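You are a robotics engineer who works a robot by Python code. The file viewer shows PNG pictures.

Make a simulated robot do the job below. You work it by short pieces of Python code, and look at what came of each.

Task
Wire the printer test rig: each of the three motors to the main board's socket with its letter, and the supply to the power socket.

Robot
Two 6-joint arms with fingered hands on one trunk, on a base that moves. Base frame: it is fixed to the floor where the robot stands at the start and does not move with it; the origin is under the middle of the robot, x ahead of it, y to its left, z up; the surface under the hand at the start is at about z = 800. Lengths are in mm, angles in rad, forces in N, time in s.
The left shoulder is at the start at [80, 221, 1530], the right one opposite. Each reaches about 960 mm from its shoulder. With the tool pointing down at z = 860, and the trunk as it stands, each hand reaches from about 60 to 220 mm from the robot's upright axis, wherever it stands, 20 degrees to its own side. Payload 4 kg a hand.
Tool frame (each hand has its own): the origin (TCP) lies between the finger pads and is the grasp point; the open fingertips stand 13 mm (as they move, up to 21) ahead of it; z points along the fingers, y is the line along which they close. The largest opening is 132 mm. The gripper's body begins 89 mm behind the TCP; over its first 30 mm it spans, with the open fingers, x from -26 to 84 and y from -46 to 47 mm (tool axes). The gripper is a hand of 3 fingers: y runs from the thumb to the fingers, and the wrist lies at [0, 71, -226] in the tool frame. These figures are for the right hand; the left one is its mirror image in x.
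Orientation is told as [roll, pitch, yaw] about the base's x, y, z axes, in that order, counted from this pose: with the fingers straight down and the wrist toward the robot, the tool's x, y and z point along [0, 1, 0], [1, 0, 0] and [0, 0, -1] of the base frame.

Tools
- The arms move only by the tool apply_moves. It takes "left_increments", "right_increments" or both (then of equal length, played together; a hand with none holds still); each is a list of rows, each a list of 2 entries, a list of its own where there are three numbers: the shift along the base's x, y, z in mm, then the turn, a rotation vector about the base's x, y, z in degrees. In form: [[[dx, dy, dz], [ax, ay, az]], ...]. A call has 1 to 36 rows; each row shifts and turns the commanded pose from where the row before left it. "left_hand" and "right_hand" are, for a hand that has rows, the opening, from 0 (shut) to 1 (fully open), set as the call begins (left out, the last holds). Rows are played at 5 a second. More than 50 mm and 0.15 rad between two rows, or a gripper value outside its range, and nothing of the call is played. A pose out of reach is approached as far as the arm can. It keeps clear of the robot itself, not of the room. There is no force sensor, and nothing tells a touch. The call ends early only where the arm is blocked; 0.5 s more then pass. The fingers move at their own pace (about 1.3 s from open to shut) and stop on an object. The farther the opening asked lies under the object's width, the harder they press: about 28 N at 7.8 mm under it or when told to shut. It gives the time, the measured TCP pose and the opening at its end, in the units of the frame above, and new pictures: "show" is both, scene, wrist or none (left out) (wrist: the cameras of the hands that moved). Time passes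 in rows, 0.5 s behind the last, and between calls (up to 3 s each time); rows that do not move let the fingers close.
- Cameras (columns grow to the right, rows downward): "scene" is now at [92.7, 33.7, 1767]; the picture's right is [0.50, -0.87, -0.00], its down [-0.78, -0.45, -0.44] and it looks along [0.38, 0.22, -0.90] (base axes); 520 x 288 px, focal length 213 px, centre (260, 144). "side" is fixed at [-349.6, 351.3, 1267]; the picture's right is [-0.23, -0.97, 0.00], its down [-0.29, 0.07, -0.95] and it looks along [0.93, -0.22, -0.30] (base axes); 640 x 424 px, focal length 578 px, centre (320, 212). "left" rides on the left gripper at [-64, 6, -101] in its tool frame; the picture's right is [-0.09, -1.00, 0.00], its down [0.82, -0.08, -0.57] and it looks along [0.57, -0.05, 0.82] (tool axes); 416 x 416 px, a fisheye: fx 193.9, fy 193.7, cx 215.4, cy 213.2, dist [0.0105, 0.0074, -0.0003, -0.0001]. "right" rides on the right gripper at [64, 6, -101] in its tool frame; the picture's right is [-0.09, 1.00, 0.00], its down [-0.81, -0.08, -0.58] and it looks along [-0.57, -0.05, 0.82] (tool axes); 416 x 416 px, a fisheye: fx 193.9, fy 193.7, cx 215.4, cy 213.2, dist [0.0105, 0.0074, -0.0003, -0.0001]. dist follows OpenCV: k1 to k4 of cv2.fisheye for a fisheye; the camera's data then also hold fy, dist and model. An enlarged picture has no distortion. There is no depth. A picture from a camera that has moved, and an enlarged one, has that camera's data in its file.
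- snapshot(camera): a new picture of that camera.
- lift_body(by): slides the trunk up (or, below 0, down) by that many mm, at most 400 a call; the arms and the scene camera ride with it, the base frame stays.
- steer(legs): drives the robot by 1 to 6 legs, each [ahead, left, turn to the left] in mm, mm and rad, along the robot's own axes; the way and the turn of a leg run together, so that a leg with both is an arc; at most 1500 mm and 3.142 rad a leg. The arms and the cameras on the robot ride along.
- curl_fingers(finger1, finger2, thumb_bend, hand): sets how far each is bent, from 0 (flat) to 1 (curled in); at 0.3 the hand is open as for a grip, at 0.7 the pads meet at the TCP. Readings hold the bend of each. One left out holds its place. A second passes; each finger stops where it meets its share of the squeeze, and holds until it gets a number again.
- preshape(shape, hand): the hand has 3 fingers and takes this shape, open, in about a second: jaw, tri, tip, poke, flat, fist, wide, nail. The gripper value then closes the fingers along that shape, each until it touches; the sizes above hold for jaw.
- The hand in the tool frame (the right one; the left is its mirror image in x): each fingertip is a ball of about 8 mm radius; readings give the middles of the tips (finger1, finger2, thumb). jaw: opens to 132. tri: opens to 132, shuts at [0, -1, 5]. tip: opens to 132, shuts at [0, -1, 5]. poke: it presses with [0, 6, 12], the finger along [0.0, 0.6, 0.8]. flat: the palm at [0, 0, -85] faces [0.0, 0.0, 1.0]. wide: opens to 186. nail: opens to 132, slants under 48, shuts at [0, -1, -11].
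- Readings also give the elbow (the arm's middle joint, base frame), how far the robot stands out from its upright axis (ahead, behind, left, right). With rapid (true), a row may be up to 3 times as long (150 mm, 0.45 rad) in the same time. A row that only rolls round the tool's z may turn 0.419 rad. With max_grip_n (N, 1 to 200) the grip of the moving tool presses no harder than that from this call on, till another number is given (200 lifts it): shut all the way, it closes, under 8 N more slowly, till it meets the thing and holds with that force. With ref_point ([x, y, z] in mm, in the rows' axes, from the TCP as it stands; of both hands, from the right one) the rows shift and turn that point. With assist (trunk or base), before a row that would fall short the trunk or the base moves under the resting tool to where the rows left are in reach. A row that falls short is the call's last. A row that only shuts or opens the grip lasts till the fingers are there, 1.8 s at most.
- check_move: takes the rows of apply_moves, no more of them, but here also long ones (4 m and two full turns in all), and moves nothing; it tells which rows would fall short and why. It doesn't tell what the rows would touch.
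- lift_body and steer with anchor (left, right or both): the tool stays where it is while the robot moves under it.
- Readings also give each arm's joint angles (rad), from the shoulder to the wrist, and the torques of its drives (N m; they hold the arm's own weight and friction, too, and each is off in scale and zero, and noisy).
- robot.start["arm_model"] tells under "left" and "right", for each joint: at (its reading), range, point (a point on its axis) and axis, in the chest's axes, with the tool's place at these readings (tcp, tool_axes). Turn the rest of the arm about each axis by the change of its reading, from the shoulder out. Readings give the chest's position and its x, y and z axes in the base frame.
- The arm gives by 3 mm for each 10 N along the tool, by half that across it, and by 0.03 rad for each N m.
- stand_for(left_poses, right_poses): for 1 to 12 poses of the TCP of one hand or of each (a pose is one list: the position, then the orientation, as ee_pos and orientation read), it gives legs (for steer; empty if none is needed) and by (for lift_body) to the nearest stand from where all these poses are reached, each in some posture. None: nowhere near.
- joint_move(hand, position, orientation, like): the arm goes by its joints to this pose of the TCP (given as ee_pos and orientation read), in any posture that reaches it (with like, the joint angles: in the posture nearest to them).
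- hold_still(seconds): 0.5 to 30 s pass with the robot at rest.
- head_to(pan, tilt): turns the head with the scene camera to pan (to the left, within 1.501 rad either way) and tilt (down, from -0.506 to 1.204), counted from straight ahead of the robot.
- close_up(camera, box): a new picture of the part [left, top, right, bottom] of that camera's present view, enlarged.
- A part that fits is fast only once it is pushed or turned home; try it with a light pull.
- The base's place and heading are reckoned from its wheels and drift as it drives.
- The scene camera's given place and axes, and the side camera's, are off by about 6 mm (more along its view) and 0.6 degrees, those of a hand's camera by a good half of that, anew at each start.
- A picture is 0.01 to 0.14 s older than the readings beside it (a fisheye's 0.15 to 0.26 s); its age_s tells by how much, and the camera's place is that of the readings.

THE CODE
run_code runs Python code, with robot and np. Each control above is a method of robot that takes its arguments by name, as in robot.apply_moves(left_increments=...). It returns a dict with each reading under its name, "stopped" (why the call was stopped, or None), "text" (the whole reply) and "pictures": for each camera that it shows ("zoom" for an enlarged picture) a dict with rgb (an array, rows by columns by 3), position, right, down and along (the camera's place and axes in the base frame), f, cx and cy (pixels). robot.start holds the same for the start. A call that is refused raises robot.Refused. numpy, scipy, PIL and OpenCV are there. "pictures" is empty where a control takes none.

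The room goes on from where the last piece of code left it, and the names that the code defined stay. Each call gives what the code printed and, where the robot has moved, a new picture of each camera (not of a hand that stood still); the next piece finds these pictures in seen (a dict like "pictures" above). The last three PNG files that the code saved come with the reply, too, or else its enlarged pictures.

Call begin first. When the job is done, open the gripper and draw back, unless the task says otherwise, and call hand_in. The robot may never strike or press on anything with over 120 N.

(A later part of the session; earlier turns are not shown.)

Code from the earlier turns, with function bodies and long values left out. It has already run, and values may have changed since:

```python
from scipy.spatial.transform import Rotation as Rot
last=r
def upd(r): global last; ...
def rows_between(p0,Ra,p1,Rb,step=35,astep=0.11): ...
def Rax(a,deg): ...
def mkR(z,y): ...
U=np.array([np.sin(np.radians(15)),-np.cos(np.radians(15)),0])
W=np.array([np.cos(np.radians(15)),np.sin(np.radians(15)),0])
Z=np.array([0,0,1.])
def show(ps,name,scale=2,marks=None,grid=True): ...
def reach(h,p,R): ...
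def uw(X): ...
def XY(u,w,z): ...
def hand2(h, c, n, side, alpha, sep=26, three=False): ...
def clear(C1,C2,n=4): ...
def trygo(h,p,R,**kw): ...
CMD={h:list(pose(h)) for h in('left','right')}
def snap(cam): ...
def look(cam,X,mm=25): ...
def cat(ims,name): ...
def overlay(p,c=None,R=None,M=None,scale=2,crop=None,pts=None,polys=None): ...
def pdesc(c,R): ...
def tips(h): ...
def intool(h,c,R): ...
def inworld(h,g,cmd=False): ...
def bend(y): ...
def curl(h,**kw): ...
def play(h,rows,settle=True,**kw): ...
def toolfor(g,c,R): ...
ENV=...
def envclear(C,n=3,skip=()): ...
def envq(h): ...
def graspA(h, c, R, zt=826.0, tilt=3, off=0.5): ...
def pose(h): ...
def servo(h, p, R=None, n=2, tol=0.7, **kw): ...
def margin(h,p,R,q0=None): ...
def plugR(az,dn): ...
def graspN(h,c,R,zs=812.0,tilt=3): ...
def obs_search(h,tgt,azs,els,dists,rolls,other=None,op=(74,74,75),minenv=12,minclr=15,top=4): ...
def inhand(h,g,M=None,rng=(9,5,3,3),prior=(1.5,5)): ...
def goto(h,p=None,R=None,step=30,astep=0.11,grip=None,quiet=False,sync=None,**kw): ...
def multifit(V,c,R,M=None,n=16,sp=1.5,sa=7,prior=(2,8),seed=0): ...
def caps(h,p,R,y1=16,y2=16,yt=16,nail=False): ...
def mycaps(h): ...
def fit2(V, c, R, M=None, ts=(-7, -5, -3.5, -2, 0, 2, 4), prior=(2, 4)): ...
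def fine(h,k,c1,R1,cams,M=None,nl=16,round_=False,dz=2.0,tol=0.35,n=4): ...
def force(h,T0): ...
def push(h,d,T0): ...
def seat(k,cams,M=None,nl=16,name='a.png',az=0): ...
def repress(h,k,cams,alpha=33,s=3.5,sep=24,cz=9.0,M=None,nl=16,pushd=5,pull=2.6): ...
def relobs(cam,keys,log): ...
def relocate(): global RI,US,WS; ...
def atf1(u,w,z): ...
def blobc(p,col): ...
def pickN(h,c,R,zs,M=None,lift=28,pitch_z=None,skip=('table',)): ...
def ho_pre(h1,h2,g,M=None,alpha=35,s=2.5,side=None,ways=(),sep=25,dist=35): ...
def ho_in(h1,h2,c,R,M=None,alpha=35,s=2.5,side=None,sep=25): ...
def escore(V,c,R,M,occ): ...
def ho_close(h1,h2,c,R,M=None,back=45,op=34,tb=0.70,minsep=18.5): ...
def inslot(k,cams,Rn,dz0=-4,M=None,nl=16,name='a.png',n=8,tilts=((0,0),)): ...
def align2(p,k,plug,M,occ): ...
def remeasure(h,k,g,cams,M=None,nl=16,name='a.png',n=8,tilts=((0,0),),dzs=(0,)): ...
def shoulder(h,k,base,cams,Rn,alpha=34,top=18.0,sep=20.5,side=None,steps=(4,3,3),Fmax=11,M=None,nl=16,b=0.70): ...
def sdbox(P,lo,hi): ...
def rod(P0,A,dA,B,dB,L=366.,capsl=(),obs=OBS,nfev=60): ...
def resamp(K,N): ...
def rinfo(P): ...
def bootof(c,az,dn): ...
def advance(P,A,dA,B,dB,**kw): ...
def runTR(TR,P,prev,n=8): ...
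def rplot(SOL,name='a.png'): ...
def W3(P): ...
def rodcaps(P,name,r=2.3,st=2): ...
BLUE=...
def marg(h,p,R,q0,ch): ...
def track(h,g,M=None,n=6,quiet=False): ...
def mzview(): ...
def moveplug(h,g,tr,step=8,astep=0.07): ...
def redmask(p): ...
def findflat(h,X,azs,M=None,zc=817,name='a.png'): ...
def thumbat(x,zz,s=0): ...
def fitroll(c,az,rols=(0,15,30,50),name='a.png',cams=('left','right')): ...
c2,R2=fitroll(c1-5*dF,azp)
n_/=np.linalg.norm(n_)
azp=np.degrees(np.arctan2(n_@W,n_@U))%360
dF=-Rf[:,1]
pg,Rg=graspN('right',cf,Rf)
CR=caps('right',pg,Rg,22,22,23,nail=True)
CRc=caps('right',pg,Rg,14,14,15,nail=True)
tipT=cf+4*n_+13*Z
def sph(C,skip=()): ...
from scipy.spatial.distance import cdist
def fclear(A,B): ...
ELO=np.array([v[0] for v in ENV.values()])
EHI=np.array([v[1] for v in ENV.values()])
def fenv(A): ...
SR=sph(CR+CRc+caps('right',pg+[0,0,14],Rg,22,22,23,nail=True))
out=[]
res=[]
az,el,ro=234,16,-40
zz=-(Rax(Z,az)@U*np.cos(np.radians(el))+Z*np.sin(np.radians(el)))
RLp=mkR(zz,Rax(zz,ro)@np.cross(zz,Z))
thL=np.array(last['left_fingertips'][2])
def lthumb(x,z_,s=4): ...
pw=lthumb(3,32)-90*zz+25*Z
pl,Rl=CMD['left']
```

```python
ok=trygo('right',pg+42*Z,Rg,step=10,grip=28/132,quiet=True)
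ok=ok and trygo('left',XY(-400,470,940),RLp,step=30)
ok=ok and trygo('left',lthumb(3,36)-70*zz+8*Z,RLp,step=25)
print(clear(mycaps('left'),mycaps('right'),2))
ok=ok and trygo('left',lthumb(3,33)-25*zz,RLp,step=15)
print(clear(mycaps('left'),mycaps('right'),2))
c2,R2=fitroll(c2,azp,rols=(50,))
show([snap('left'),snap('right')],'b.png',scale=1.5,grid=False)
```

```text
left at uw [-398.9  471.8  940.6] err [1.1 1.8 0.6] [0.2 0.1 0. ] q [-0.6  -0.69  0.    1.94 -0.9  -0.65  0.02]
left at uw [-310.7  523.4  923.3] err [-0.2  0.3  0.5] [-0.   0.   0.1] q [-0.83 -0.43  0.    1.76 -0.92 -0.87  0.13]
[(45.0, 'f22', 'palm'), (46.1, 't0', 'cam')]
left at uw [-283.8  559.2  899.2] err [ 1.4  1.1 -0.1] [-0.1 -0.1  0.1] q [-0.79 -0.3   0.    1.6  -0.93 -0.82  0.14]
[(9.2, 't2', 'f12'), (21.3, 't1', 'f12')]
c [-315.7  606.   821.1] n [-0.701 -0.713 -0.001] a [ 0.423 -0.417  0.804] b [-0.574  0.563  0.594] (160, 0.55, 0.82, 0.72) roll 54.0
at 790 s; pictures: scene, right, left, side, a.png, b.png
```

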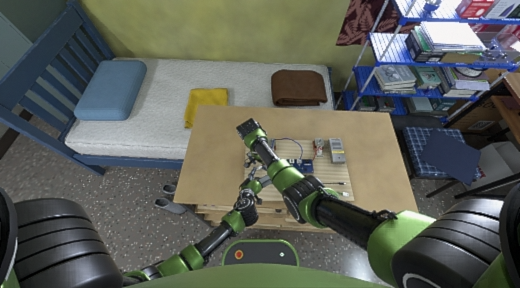

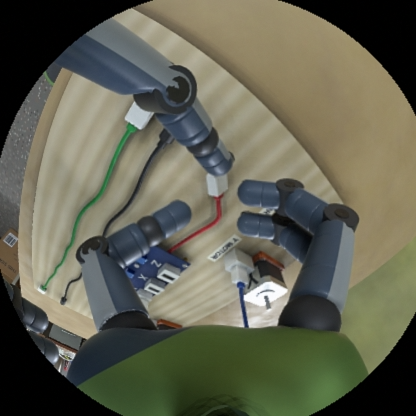

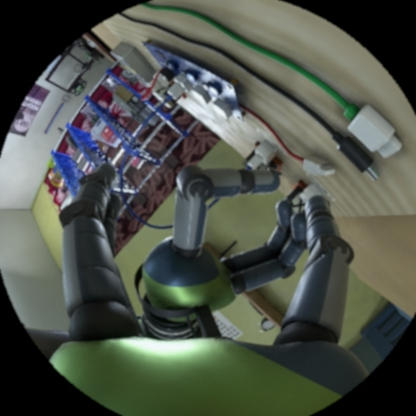

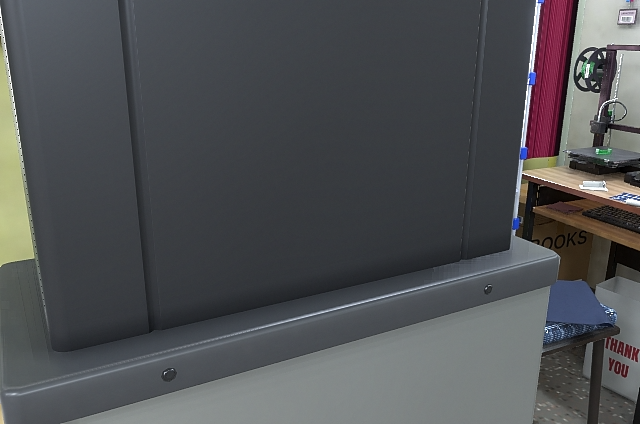

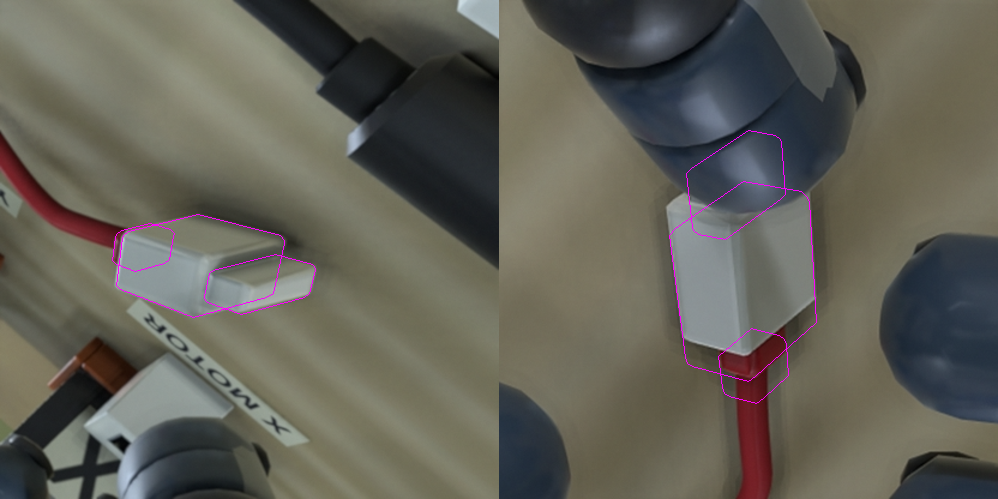

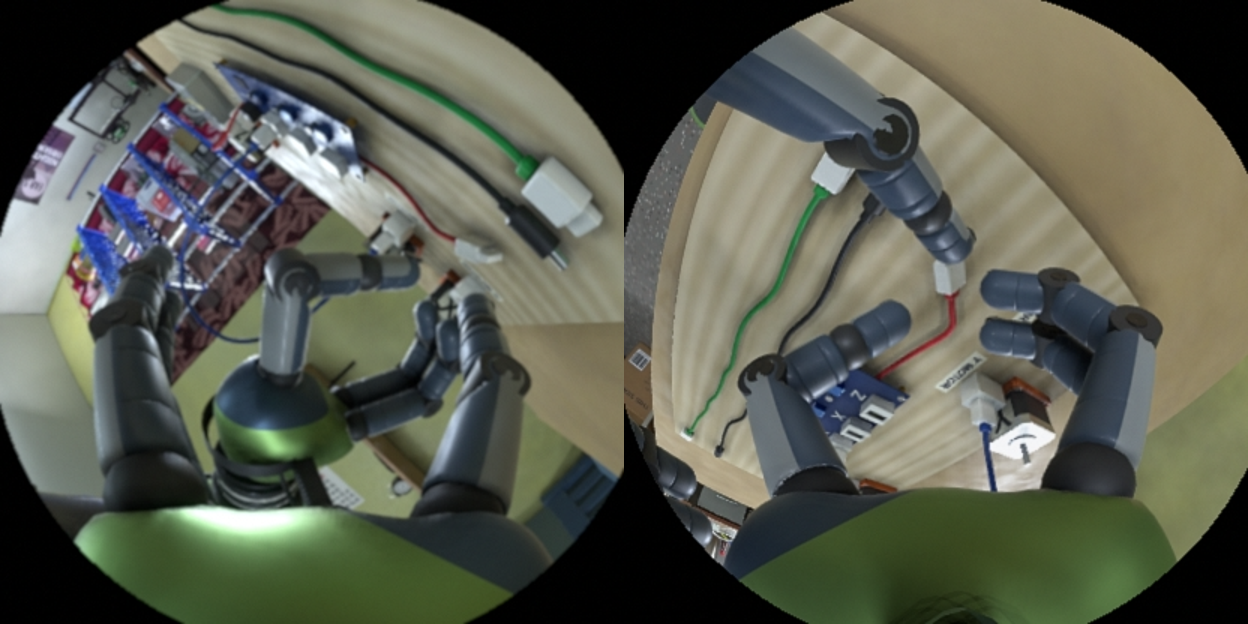

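```python
c2=XY(-317.5,604.3,821.5)
servo('left',lthumb(2,29,3),RLp,step=8)
off=pose('left')[0]-CMD['left'][0];ims=[overlay(look('left',c2,22),scale=0.9)]
for x,z_ in ((0,25),(-5,21.5),(-9,17)):
    if goto('left',lthumb(x,z_,3)-off,step=2,quiet=True,sync=False): break
    ims.append(overlay(look('left',c2,22),scale=0.9))
cat(ims,'a.png');show([look('right',c2,30)],'b.png',scale=1.3,grid=False)
print(uw(tips('left')[2]),last['left_fingertips'])
```

```text
left at uw [-268.9  574.9  889.5] err [ 0.5 -2.8  1.1] [ 0.  -0.   0.1] q [-0.78 -0.23  0.    1.5  -0.94 -0.8   0.15]
left servo at [-267.9  578.5  887.8] err [ 0.9  0.4 -0.6] q [-0.78 -0.23  0.    1.5  -0.94 -0.8   0.15]
[-312.837  594.819  832.92 ] [[-11.9, 73.4, 4.8], [11.6, 73.5, 4.8], [-0.7, -73.3, 5.1]]
at 799 s; pictures: scene, left, side, a.png, b.png
```

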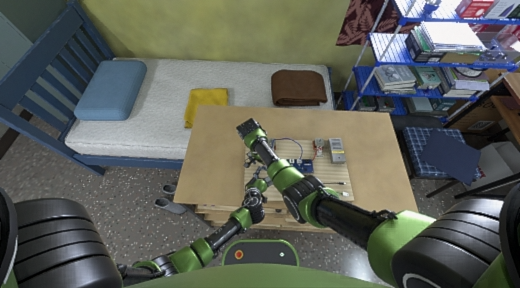

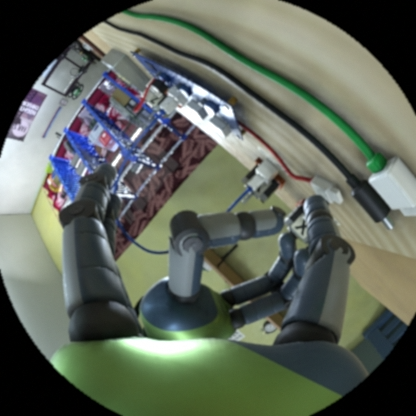

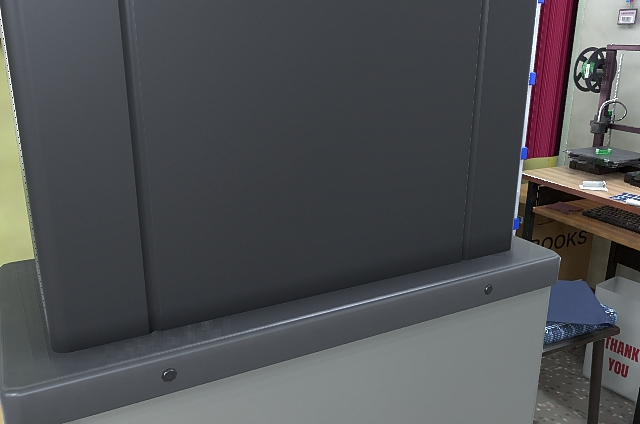

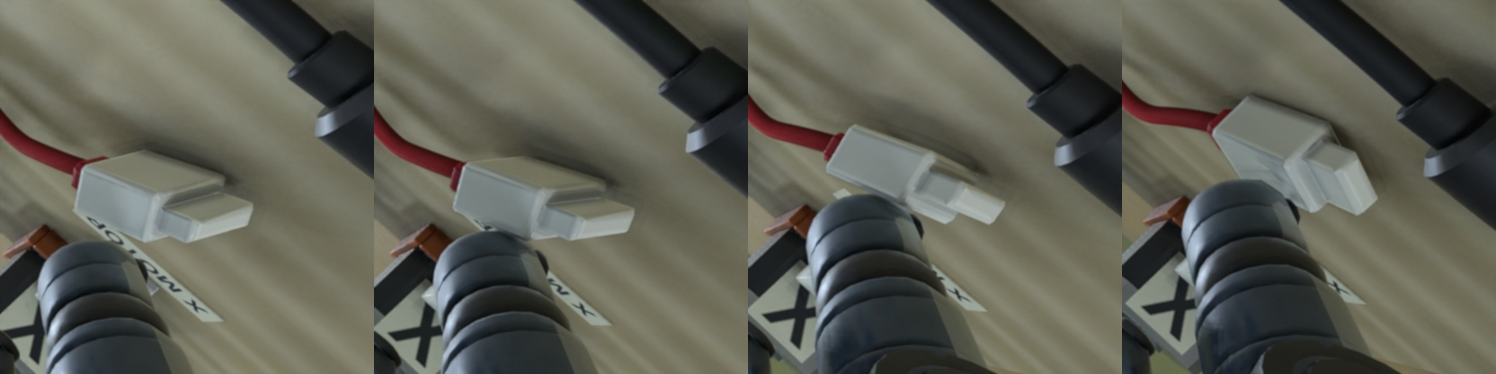

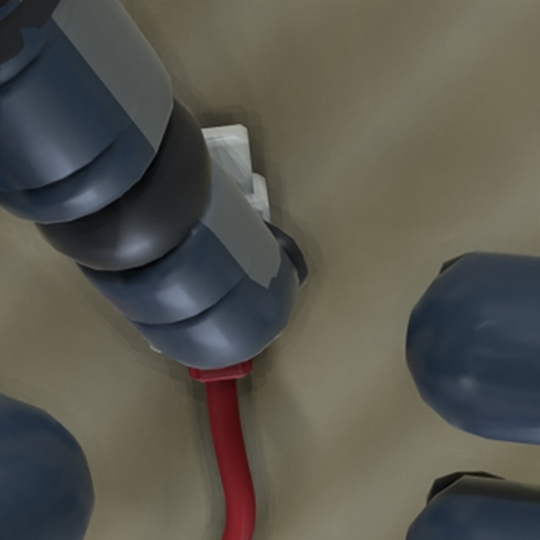

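```python
zl=look('left',c2,22);zr=look('right',c2,28);occ=mycaps('left')+mycaps('right');best=None
for dx in (-4,-7,-10):
  for da in (0,6):
    r=multifit([zl,zr],np.r_[c2[:2],817.5]+dx*dF,plugR(azp+da,0),n=5,sp=1,sa=3)
    if best is None or r[2][-1]>best[2][-1]: best=r
cf,Rf,qf=best;print(pdesc(cf,Rf),qf,(Rf.T@(tips('left')[2]-cf)).round(1))
cat([overlay(zl,cf,Rf,scale=1.3),overlay(zr,cf,Rf,scale=1.3)],'a.png')
azf=np.degrees(np.arctan2(Rf[:,0]@W,Rf[:,0]@U))%360
pg,Rg=graspN('right',cf,plugR(azf,0));print(azf,uw(pg-CMD['right'][0]),reach('right',pg,Rg)[0])
for dz in (0,10,20): print(clear(caps('right',pg+dz*Z,Rg,22,22,23,nail=True),mycaps('left'),2))
print(clear(caps('right',pg,Rg,13,13,15,nail=True),mycaps('left'),2))
```

```text
c [-310.7  597.6  817.9] n [-0.679 -0.734  0.012] a [ 0.734 -0.679 -0.008] b [0.014 0.004 1.   ] (126, 0.72, 0.7, 0.62) [ 3.7  0.2 14.9]
227.2322625742917 [  3.323  -1.954 -42.   ] True
[(10.3, 'f12', 't2'), (10.3, 't2', 't2')]
[(6.9, 't2', 't2'), (7.7, 'f12', 't2')]
[(6.7, 't2', 't2'), (8.2, 't2', 't1')]
[(3.4, 'f12', 't2'), (3.6, 't2', 't2')]
at 799 s; pictures: scene, side, a.png
```

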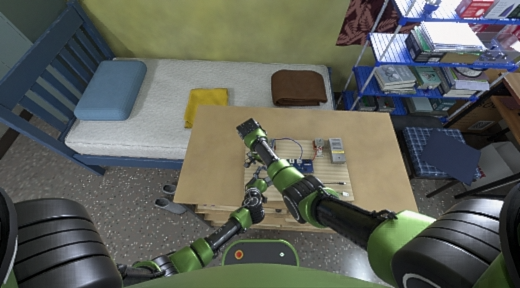

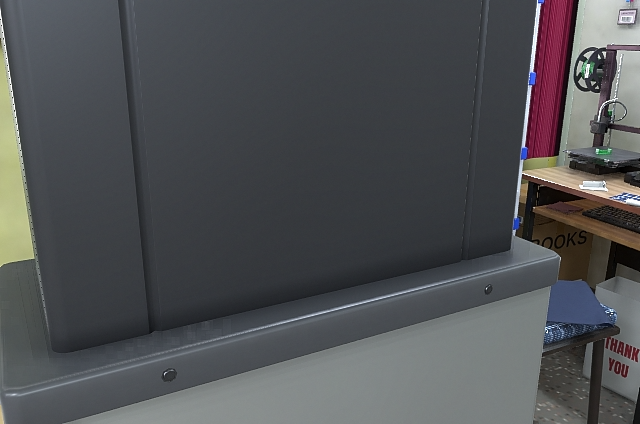

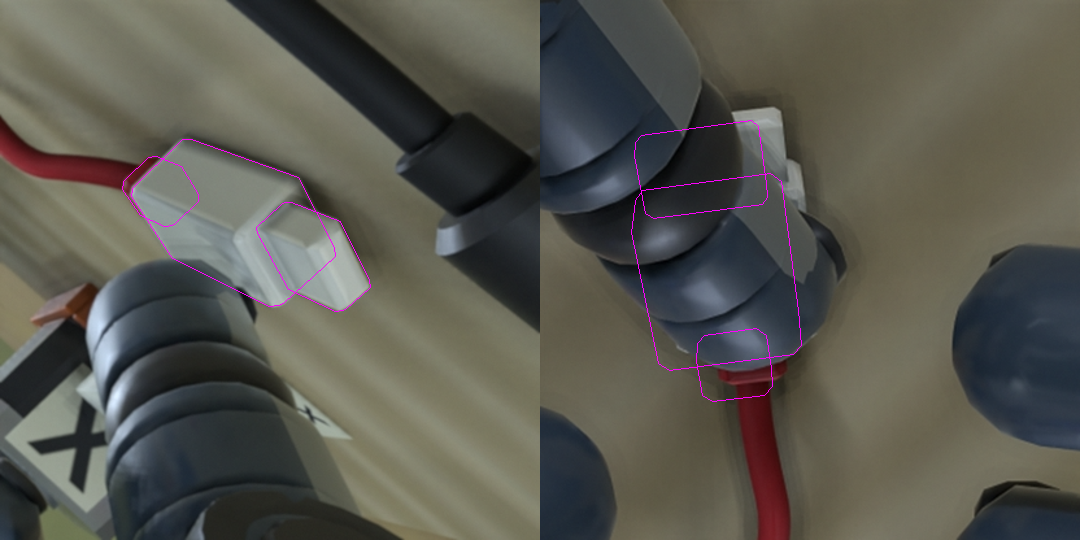

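```python
Rf=plugR(azf,0);cf=np.r_[cf[:2],817.]+2.2*dF+1.7*n_
for sh in (0,2.5):
    pg,Rg=graspN('right',cf+sh*Rf[:,0],Rf);gN=(Rg.T@(cf-pg),Rg.T@Rf)
    for dn in (30,35):
        cH=XY(-240,588,852);RH=plugR(305,dn);p,Rt=toolfor(gN,cH,RH);pL,RLh=hand2('left',cH-2.5*RH[:,0],RH[:,0],-RH[:,1],35,25)
        CL=caps('left',pL,RLh,11.5,43,12);print(sh,dn,clear(caps('right',p,Rt,13,14,15,nail=True),CL,3),envclear(CL,1))
servo('right',pg+[0,0,22],Rg,step=8)
servo('right',pg+[0,0,4],Rg,step=5)
zr=look('right',cf,26);zl=look('left',cf,26)
cat([overlay(zl,cf,Rf,scale=1.3),overlay(zr,cf,Rf,scale=1.3)],'a.png')
print([(Rf.T@(t-cf)).round(1) for t in tips('right')],clear(mycaps('right'),mycaps('left'),2))
```

```text
0 30 [(0.7, 't2', 'f12'), (3.3, 'f22', 'f12'), (5.9, 'f12', 'f12')] [(3.2, 't0', 'base')]
0 35 [(0.7, 't2', 'f12'), (3.3, 'f22', 'f12'), (5.9, 'f12', 'f12')] [(7.1, 't0', 'base')]
2.5 30 [(1.2, 't2', 'f12'), (2.5, 'f22', 'f12'), (7.5, 'f22', 't2')] [(3.2, 't0', 'base')]
2.5 35 [(1.2, 't2', 'f12'), (2.5, 'f22', 'f12'), (7.5, 'f22', 't2')] [(7.1, 't0', 'base')]
right servo at [-315.3  596.3  833.3] err [ 0.6 -0.5  0.9] q [-0.54  0.45  0.    0.87 -0.18 -1.94 -0.3 ]
right servo at [-315.8  596.9  814.4] err [ 0.1  0.1 -0. ] q [-0.54  0.49  0.    0.74 -0.18 -1.85 -0.29]
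[array([ 14.4, -22.1,  10.9]), array([ -9.1, -20.7,   9.9]), array([ 2.5, 22.9,  7.3])] [(6.2, 't2', 't2'), (9.6, 't2', 't1')]
at 807 s; pictures: scene, right, side, a.png
```

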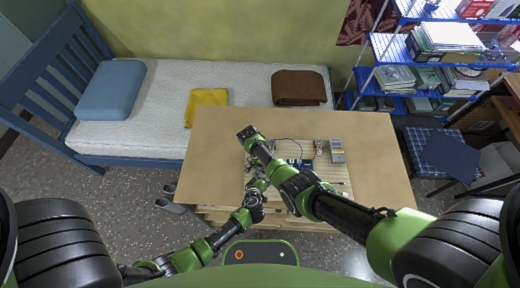

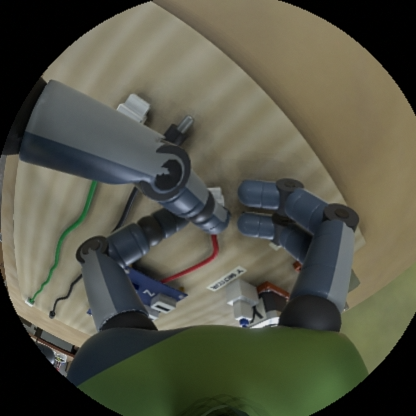

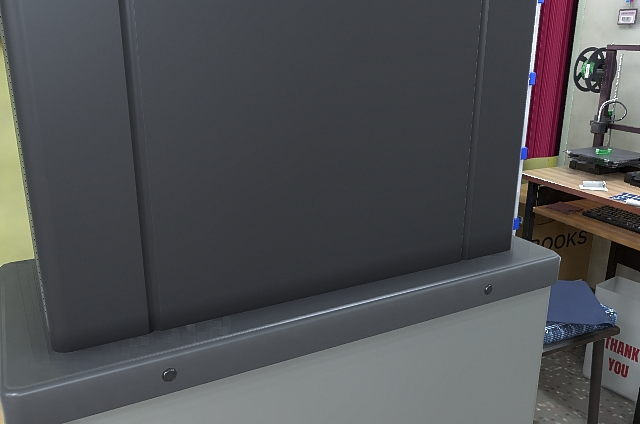

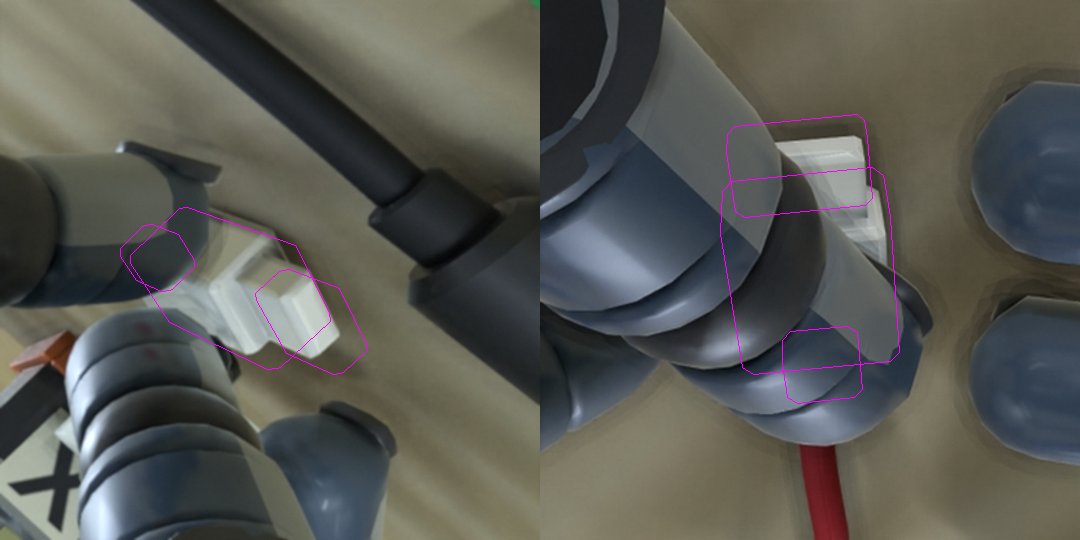

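```python
h='right';d=-2.0*Rf[:,0]+0.6*Rf[:,1];cf=cf+d
T0=envq(h);z0=pose(h)[0][2];zc0=CMD[h][0][2]
goto(h,CMD[h][0]+d+[0,0,-3],step=3,quiet=True,sync=False)
for i in range(5):
    lag=(pose(h)[0][2]-z0)-(CMD[h][0][2]-zc0);F=force(h,T0);print('  z',pose(h)[0][2].round(1),'lag',round(lag,1),'F',F)
    if F>3.0 or lag>1.6: break
    goto(h,CMD[h][0]+[0,0,-1.2],quiet=True,sync=False)
ims=[overlay(look('left',cf,22),scale=1.1)]
play(h,[[[0,0,0],[0,0,0]]]*4,right_hand=0.0,max_grip_n=5)
print(last['right_fingertips']);ims.append(overlay(look('left',cf,22),scale=1.1))
ims.append(overlay(look('right',cf,24),scale=1.1))
cat(ims,'a.png')
```

```text
z 811.8 lag 0.4 F 0.6
  z 810.9 lag 0.7 F 3.3
[[12.1, 12.1, -11.1], [-12.1, 13.7, -11.1], [0.0, -16.1, -12.9]]
at 812 s; pictures: scene, right, side, a.png
```

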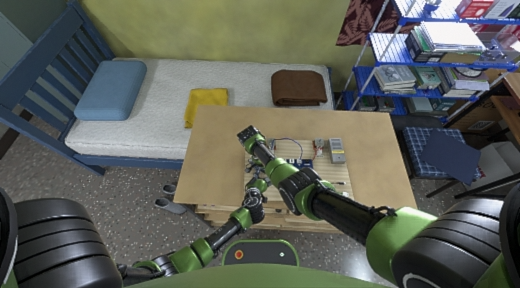

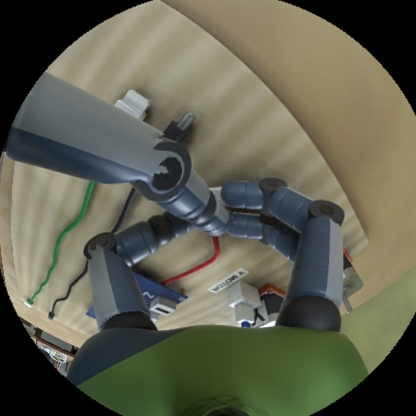

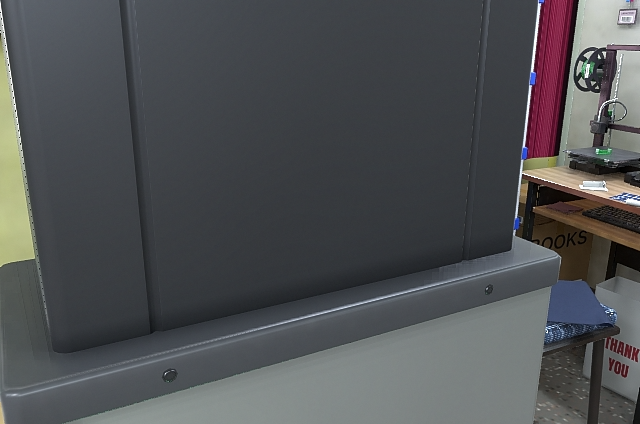

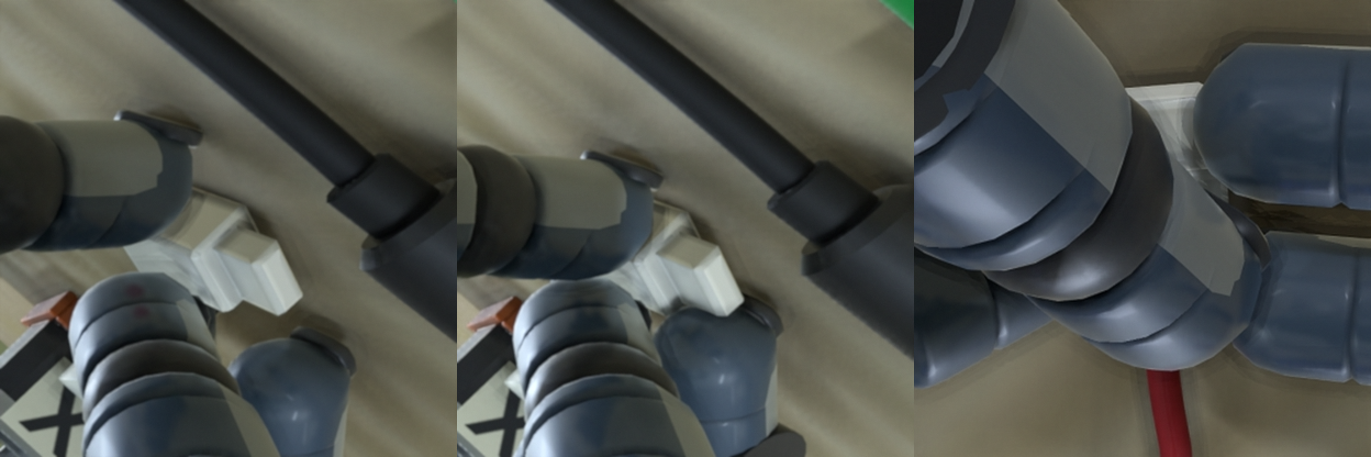

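```python
play('right',[[[0,0,0],[0,0,0]]]*4,right_hand=0.0,max_grip_n=11);print(last['right_fingertips'])
goto('left',CMD['left'][0]+5*Z,step=2.5,quiet=True,sync=False)
goto('left',CMD['left'][0]-45*zz+4*Z,step=12,quiet=True,sync=False)
g0=intool('right',cf,Rf)
gR,im1=track('right',g0,n=12)
goto('right',CMD['right'][0]+7*Z,step=3,quiet=True,sync=False);upd(robot.hold_still(seconds=2))
gR,im2=track('right',gR)
c,R=inworld('right',gR)
cat([im1,im2,overlay(look('left',c,22),c,R,scale=0.9)],'a.png')
```

```text
[[11.3, 11.7, -12.3], [-12.1, 13.1, -11.4], [0.4, -14.9, -12.9]]
c [-311.2  599.4  816.2] n [-0.696 -0.718  0.001] a [ 0.717 -0.695  0.051] b [-0.035  0.036  0.999] (88, 0.04, 0.98, 0.8) [-2.7 -0.7 -6.7] rot in hand [ 3. -0.  2.] [[11.3, 11.7, -12.3], [-12.1, 13.1, -11.4], [0.4, -14.9, -12.9]]
c [-312.9  598.8  821.1] n [-0.71  -0.701 -0.065] a [ 0.684 -0.709  0.172] b [-0.167  0.077  0.983] (75, 0.03, 0.99, 0.81) [-2.5 -0.8 -6.6] rot in hand [10. -4.  3.] [[12.1, 10.3, -11.4], [-12.1, 13.1, -11.4], [-0.2, -13.6, -12.5]]
at 820 s; pictures: scene, right, left, side, a.png
```

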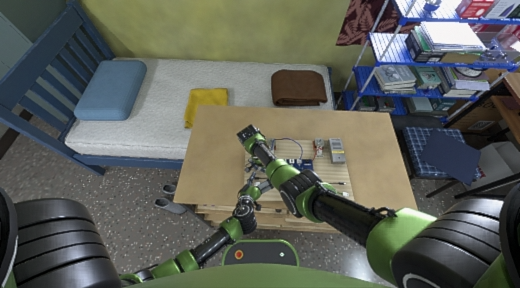

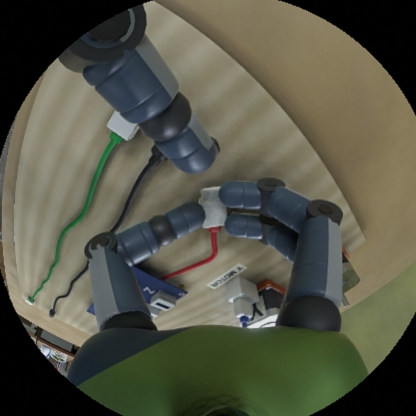

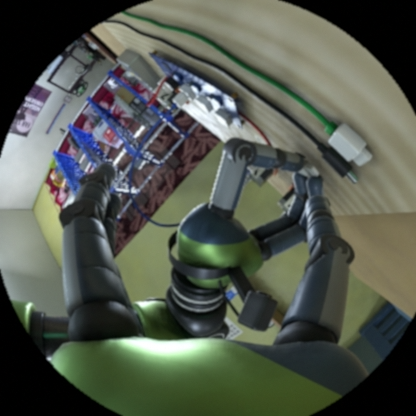

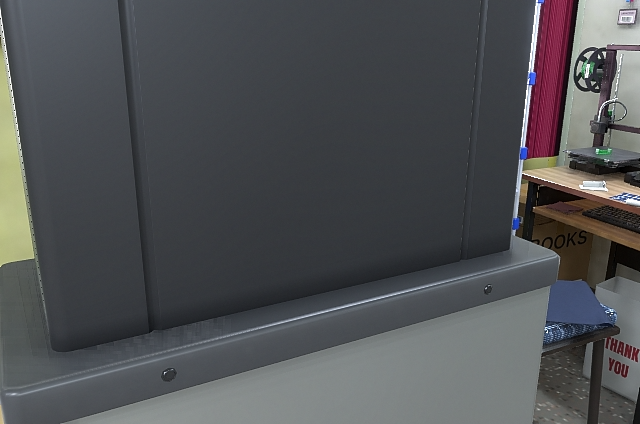

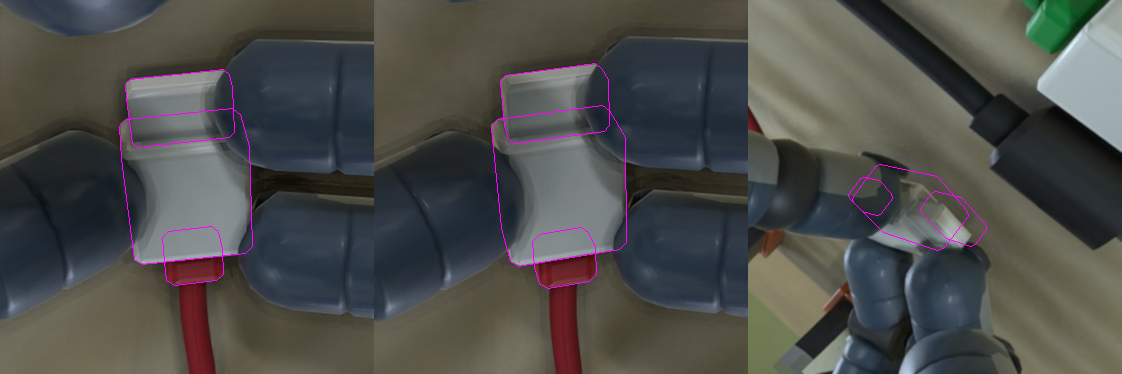

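```python
trygo('left',CMD['left'][0]-40*zz+25*Z-35*U,RLp,step=25,quiet=True)
gR,im1=track('right',gR)
trygo('left',XY(-410,480,945),RLp,step=30,quiet=True)
gR,im2=track('right',gR)
cat([im1,im2],'a.png')
cH=XY(-242,588,855);RH=plugR(305,33);pL,RLh=hand2('left',cH-2.5*RH[:,0],RH[:,0],-RH[:,1],35,25)
print(uw(pL),[uw(RLh[:,i]).round(2) for i in range(3)],margin('left',pL,RLh),margin('left',pL-110*RLh[:,2],RLh))
```

```text
c [-312.8  598.8  820.9] n [-0.709 -0.7   -0.086] a [ 0.696 -0.714  0.077] b [-0.115 -0.005  0.993] (86, 0.2, 0.92, 0.82) [-2.8 -1.  -6.3] rot in hand [ 5. -5.  3.] [[12.1, 10.3, -11.4], [-12.2, 12.6, -12.0], [-0.2, -14.4, -13.1]]
c [-312.8  598.6  821.1] n [-0.709 -0.701 -0.078] a [ 0.694 -0.713  0.1  ] b [-0.126  0.017  0.992] (80, 0.06, 0.95, 0.82) [-2.7 -0.9 -6.4] rot in hand [ 6. -4.  3.] [[12.1, 10.3, -11.4], [-12.2, 12.6, -12.0], [-0.2, -14.4, -13.1]]
[-245.678  596.613  858.041] [array([ 0.2 ,  0.97, -0.13]), array([0.46, 0.02, 0.89]), array([ 0.86, -0.23, -0.45])] (0.65, array([-0.261,  0.377,  0.   ,  0.85 ,  0.424, -1.352, -1.602])) (0.42, array([-0.06 ,  0.346,  0.   ,  1.051,  0.384, -1.584, -1.715]))
at 824 s; pictures: scene, left, side, a.png
```

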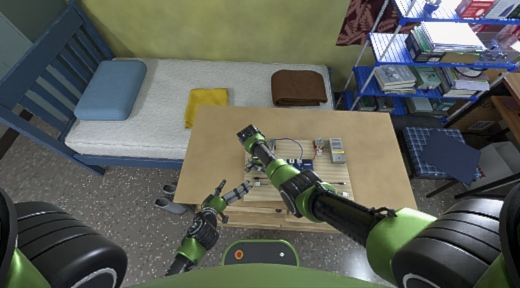

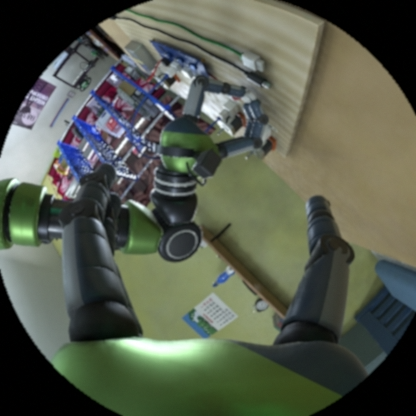

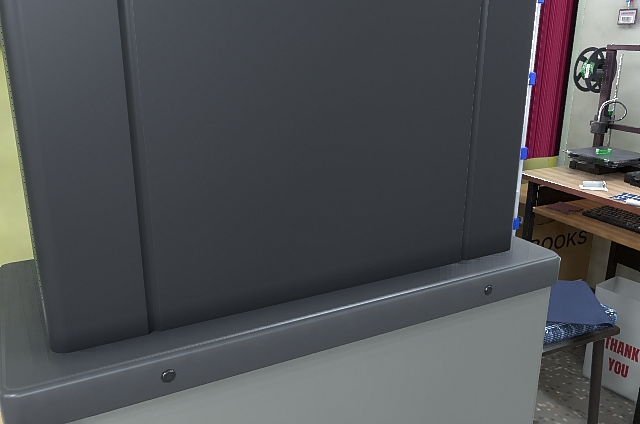

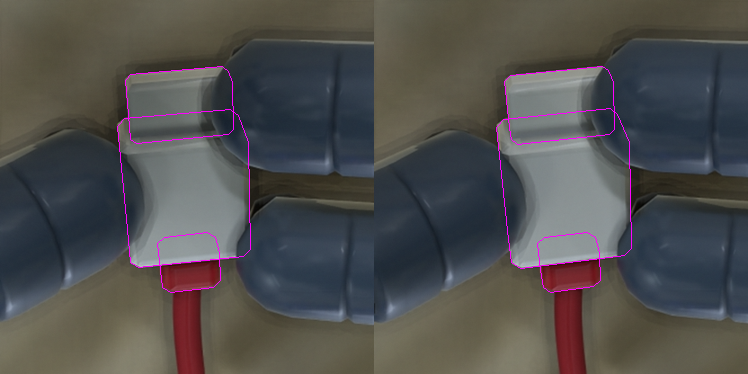

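```python
cH=XY(-234,597,856);RH=plugR(307,35);pL,RLh=hand2('left',cH-2.5*RH[:,0],RH[:,0],-RH[:,1],35,25)
CL=caps('left',pL,RLh,20,43,21);print(envclear(CL,3),clear(CL,BLUE,2))
curl('left',finger1=bend(19),thumb_bend=bend(19),finger2=bend(43))
pw=pL-175*RLh[:,2]-15*W;print(uw(pw),clear(caps('left',pw,RLh,20,43,21),mycaps('right'),2))
trygo('left',pw,RLh,step=30)
ims=[];mz=[];gref=gR
for tr in [((-303,590,832),236,4),((-282,580,843),262,13),((-258,584,851),287,26)]:
    if not moveplug('right',gR,tr): break
    gR,im=track('right',gR);ims.append(im);mz.append(mzview())
    if np.degrees(np.linalg.norm(Rot.from_matrix(gR[1]@gref[1].T).as_rotvec()))>14: break
cat(ims,'a.png');cat(mz,'b.png')
c,R=inworld('right',gR);show([look('left',c,60)],'c.png',scale=1.6,grid=False)
```

```text
[(10.3, 't0', 'base'), (11.8, 't1', 'base'), (18.4, 't2', 'base')] [(46.1, 'f20', 'blue3'), (46.6, 'f20', 'blue2')]
left tips [[-11.7, 22.9, 7.7], [12.4, 46.0, 6.1], [-0.5, -19.8, 3.6]] [0.6, 0.47, 0.63]
[-388.742  623.764  941.582] [(-15.5, 'f22', 'wr'), (-11.4, 'f21', 'wr')]
NO: left hand would fall short: row 7, 8, 9 (row 7: the arm would meet the other arm; short by 11.0 mm and 0.087 rad; the last pose is in reach with the trunk moved by 50.0 mm; with assist the robot looks for a place from which the rows are in reach)
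((-303, 590, 832), 236, 4) margin 0.16 [(15.1, 't2', 'base')] [(63.5, 'wr', 'blue5')]
c [-303.1  591.6  831.5] n [-0.559 -0.827 -0.061] a [ 0.829 -0.56  -0.009] b [-0.027 -0.056  0.998] (81, 0.14, 0.9, 0.77) [-2.5 -0.9 -6.7] rot in hand [ 6. -4.  3.] [[12.1, 10.3, -11.4], [-12.2, 12.6, -12.0], [-0.2, -14.4, -13.1]]
((-282, 580, 843), 262, 13) margin 0.31 [(25.6, 't2', 'base')] [(81.7, 'wr', 'blue7')]
c [-281.7  579.5  843.4] n [-0.132 -0.974 -0.182] a [ 0.989 -0.142  0.048] b [-0.073 -0.174  0.982] (80, 0.26, 0.91, 0.75) [-2.3 -0.7 -6.6] rot in hand [ 9. -2.  3.] [[12.1, 10.3, -11.4], [-12.7, 13.4, -11.4], [-0.2, -13.9, -12.3]]
((-258, 584, 851), 287, 26) margin 0.81 [(24.8, 't1', 'pcb')] [(63.3, 't0', 'plugbY')]
c [-258.8  583.8  848.8] n [ 0.308 -0.905 -0.295] a [0.942 0.247 0.225] b [-0.131 -0.347  0.929] (61, 0.2, 0.97, 0.66) [-1.4 -1.2 -5. ] rot in hand [22.  8.  2.] [[12.1, 10.3, -11.4], [-11.1, 11.7, -10.1], [0.1, -12.8, -13.8]]
at 832 s; pictures: scene, right, left, side, a.png, b.png, c.png
```

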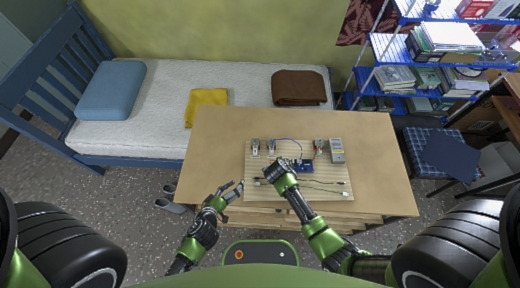

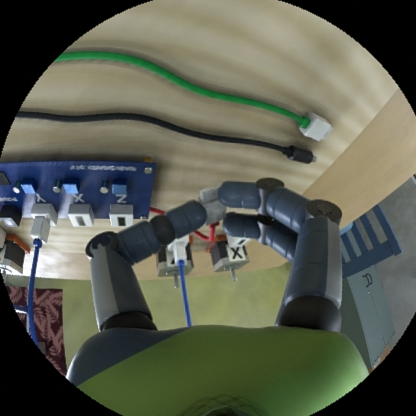

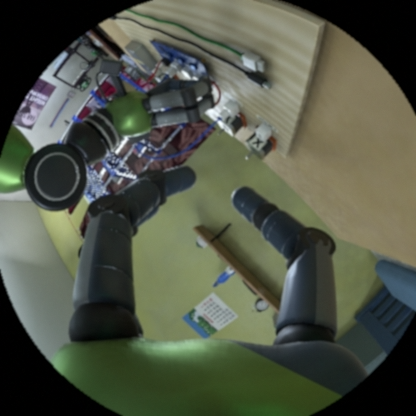

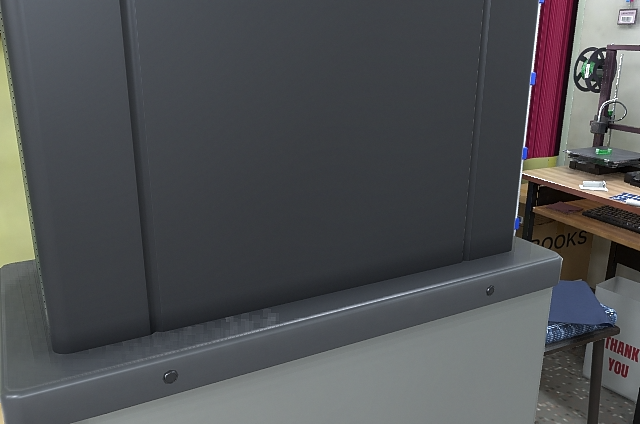

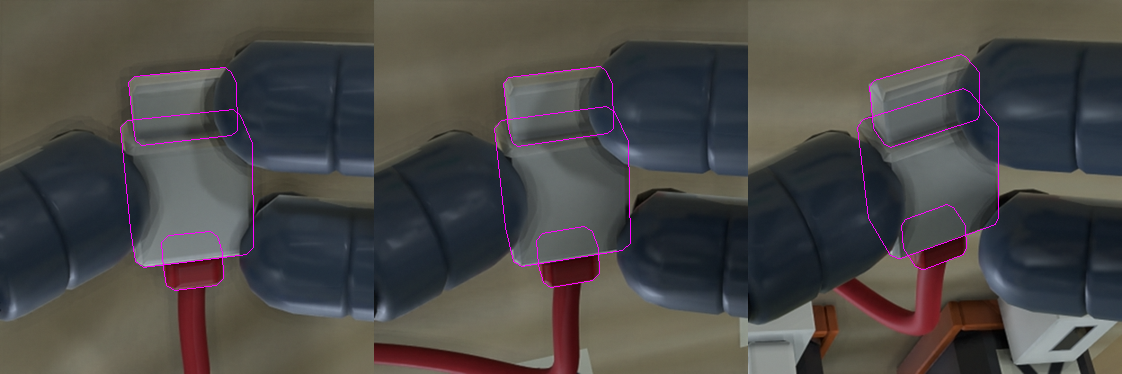

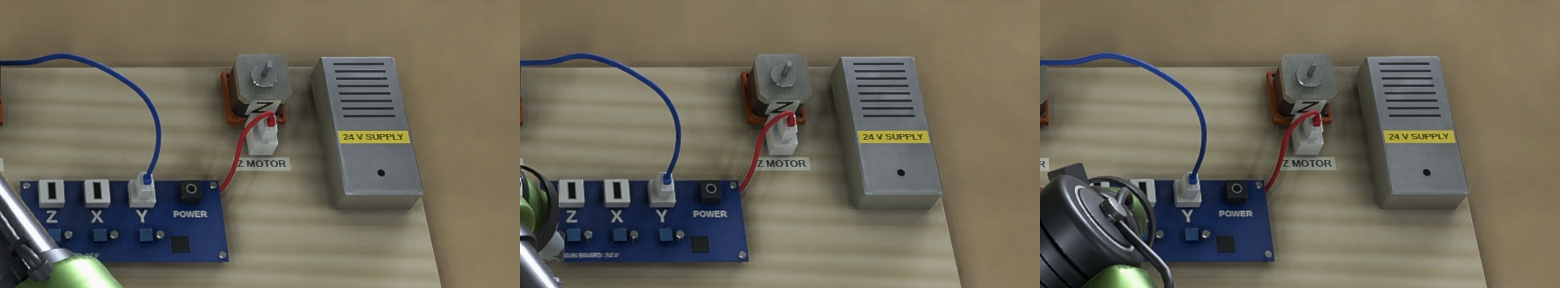

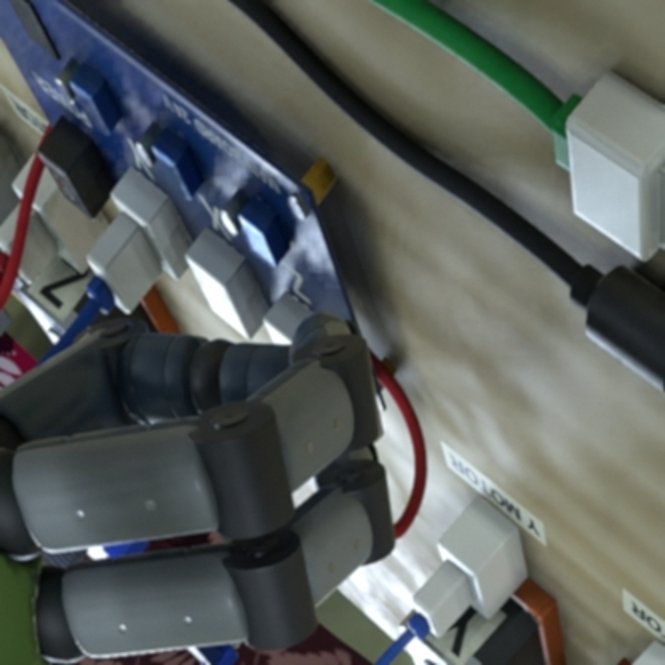

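```python
def plugRr(az,dn,ro):
    R=plugR(az,dn);return Rax(R[:,0],ro)@R
def angs(R):
    n=uw(R[:,0]);az=np.degrees(np.arctan2(n[1],n[0]))%360;dn=-np.degrees(np.arcsin(n[2]));R0=plugR(az,dn)
    return round(az),round(dn),round(np.degrees(np.arctan2(R[:,1]@R0[:,2],R[:,1]@R0[:,1])))
def moveplug2(h,g,c,R,step=8,astep=0.07):
    p,Rt=toolfor(g,c,R);C=caps(h,p,Rt,13,13,14,nail=True)
    print('margin',margin(h,p,Rt)[0],envclear(C,1),clear(C,BLUE,1))
    if envclear(C,1)[0][0]<4: return False
    return trygo(h,p,Rt,step=step,astep=astep,quiet=True,sync=False)
c,R=inworld('right',gR);print(angs(R),[(R.T@(x-c)).round(1) for x in tips('right')])
ims=[]
for pos,an in [((-258,586,848),(287,15,-8)),((-257,587,848),(287,15,-26))]:
    if not moveplug2('right',gR,XY(*pos),plugRr(*an)): break
    gR,im=track('right',gR,n=10);ims.append(im);c,R=inworld('right',gR);print(angs(R),[(R.T@(x-c)).round(1) for x in tips('right')])
cat(ims,'a.png');show([look('left',c,60)],'c.png',scale=1.6,grid=False)
```

```text
(289, 17, 14) [array([14.8, -7.8,  8.8]), array([-8.3, -9.4, 11.4]), array([ 2. , 14.2,  2.8])]
margin 0.94 [(4.3, 't0', 'pcbparts')] [(45.5, 'wr', 'blue13')]
c [-259.9  587.8  846.1] n [ 0.341 -0.924 -0.173] a [ 0.902  0.373 -0.217] b [ 0.265 -0.082  0.961] (44, 0.14, 0.84, 0.54) [-2.9 -1.2 -3.5] rot in hand [17. 14.  1.] [[12.1, 10.3, -11.4], [-11.8, 11.2, -11.0], [-0.3, -12.5, -12.1]]
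(290, 10, -13) [array([17. , -8.5,  7.5]), array([-6.3, -8.9, 13. ]), array([ 3.8, 13.5,  3.5])]
margin 1.06 [(-8.1, 't0', 'pcbparts')] [(36.0, 'wr', 'blue15')]
at 834 s; pictures: scene, right, side, a.png, c.png
```

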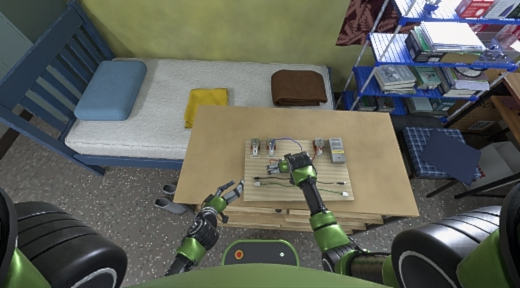

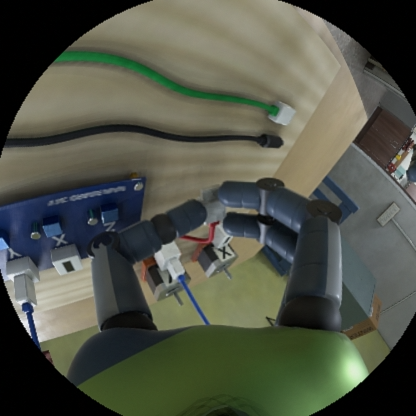

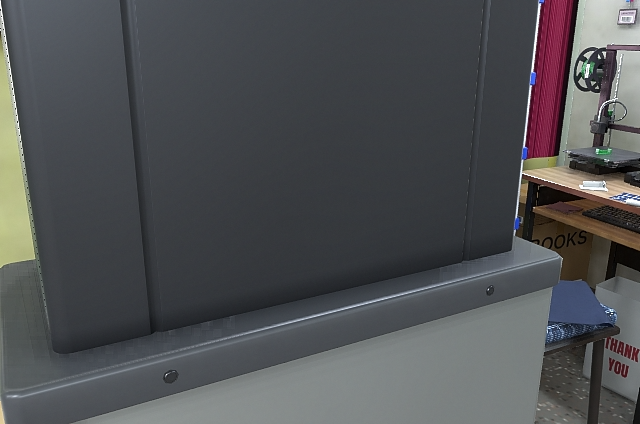

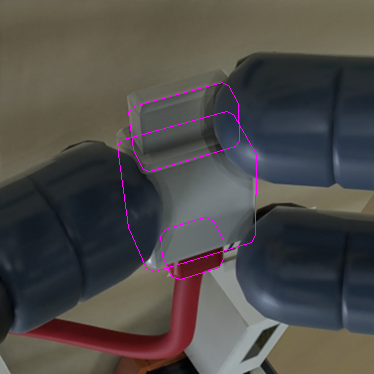

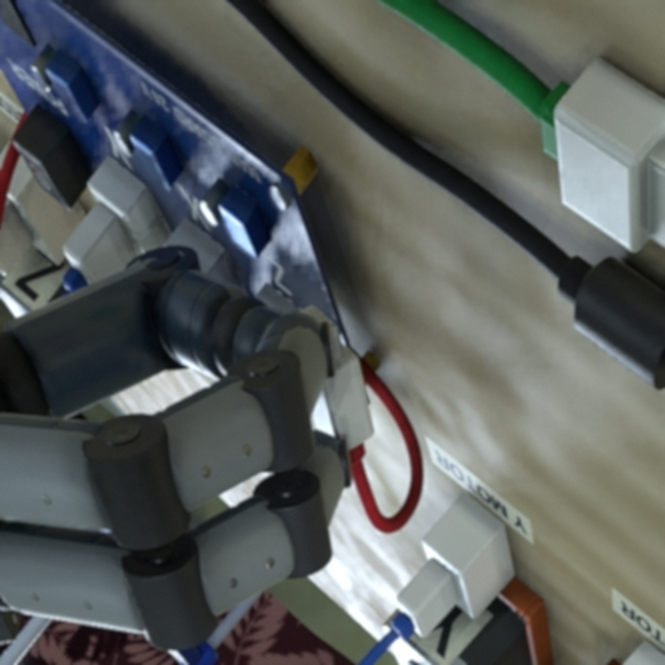

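```python
gNom=(np.array([-2.3,-0.9,-5.5]),Rot.from_rotvec(np.radians([10,3,2])).as_matrix()@gN[1])
cn,Rn=inworld('right',gNom);print(uw(cn),angs(Rn),[(Rn.T@(x-cn)).round(1) for x in tips('right')])
CRr=mycaps('right')
for al in (30,35):
  for s in (2.5,4):
    pL,RLh=hand2('left',cn-s*Rn[:,0],Rn[:,0],-Rn[:,1],al,25)
    for y2 in (43,55):
        CL=caps('left',pL,RLh,11.5,y2,12);CLo=caps('left',pL,RLh,20,y2,21)
        print(al,s,y2,margin('left',pL,RLh,[-0.26,0.4,0,0.85,0.4,-1.35,-1.6])[0],clear(CRr,CL,3),clear(CRr,CLo,1),envclear(CLo,1),clear(CLo,BLUE,1))
pL,RLh=hand2('left',cn-2.5*Rn[:,0],Rn[:,0],-Rn[:,1],35,25)
print(uw(pL),[uw(RLh[:,i]).round(2) for i in range(3)])
for b in (40,80,120):
    pw=pL-b*RLh[:,2];C=caps('left',pw,RLh,20,43,21);print(b,uw(pw).round(),margin('left',pw,RLh,[-0.26,0.4,0,0.85,0.4,-1.35,-1.6])[0],envclear(C,1),clear(C,BLUE,1),clear(C,CRr,1))
```

```text
[-258.726  586.891  847.539] (285, 19, -21) [array([15.1, -9.2,  7.4]), array([ -8.7, -10.8,   8.6]), array([ 1.9, 12.8,  3.7])]
30 2.5 43 -1 [(-2.2, 'f22', 'f12'), (0.3, 't2', 'f12'), (5.0, 'f12', 'f12')] [(4.1, 'f22', 'f12')] [(6.0, 't0', 'base')] [(26.0, 'f20', 'blue2')]
30 2.5 55 -1 [(-2.2, 'f22', 'f12'), (0.3, 't2', 'f12'), (5.0, 'f12', 'f12')] [(4.1, 'f22', 'f12')] [(6.0, 't0', 'base')] [(25.4, 'f20', 'blue2')]
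30 4 43 -1 [(-2.6, 'f22', 'f12'), (0.8, 't2', 'f12'), (6.0, 't2', 't2')] [(3.8, 'f22', 'f12')] [(6.5, 't0', 'base')] [(25.0, 'f20', 'blue2')]
30 4 55 -1 [(-2.6, 'f22', 'f12'), (0.8, 't2', 'f12'), (6.0, 't2', 't2')] [(3.8, 'f22', 'f12')] [(6.5, 't0', 'base')] [(24.3, 'f20', 'blue2')]
35 2.5 43 -1 [(-2.4, 'f22', 'f12'), (0.3, 't2', 'f12'), (4.8, 'f22', 'f11')] [(3.8, 'f22', 'f12')] [(5.7, 't0', 'base')] [(31.1, 'f20', 'blue2')]
35 2.5 55 -1 [(-2.4, 'f22', 'f12'), (0.3, 't2', 'f12'), (4.8, 'f22', 'f11')] [(3.8, 'f22', 'f12')] [(5.7, 't0', 'base')] [(30.3, 'f20', 'blue2')]
35 4 43 -1 [(-2.7, 'f22', 'f12'), (0.8, 't2', 'f12'), (5.6, 'f22', 'f11')] [(3.6, 'f22', 'f12')] [(6.1, 't0', 'base')] [(30.0, 'f20', 'blue2')]
35 4 55 -1 [(-2.7, 'f22', 'f12'), (0.8, 't2', 'f12'), (5.6, 'f22', 'f11')] [(3.6, 'f22', 'f12')] [(6.1, 't0', 'base')] [(29.2, 'f20', 'blue2')]
[-260.409  596.589  847.797] [array([ 0.29,  0.81, -0.5 ]), array([0.65, 0.22, 0.73]), array([ 0.7 , -0.54, -0.46])]
40 [-288.  618.  866.] -1 [(24.2, 't0', 'base')] [(25.5, 'f20', 'blue2')] [(14.4, 'f12', 'f22')]
80 [-317.  640.  885.] -1 [(36.0, 't1', 'mXso')] [(28.3, 'f22', 'blue2')] [(46.0, 'f12', 'f21')]
120 [-345.  662.  903.] -1 [(43.0, 't1', 'mX')] [(44.1, 'f22', 'blue3')] [(83.3, 'f12', 'f21')]
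at 834 s; pictures: none, as the robot has not moved
```

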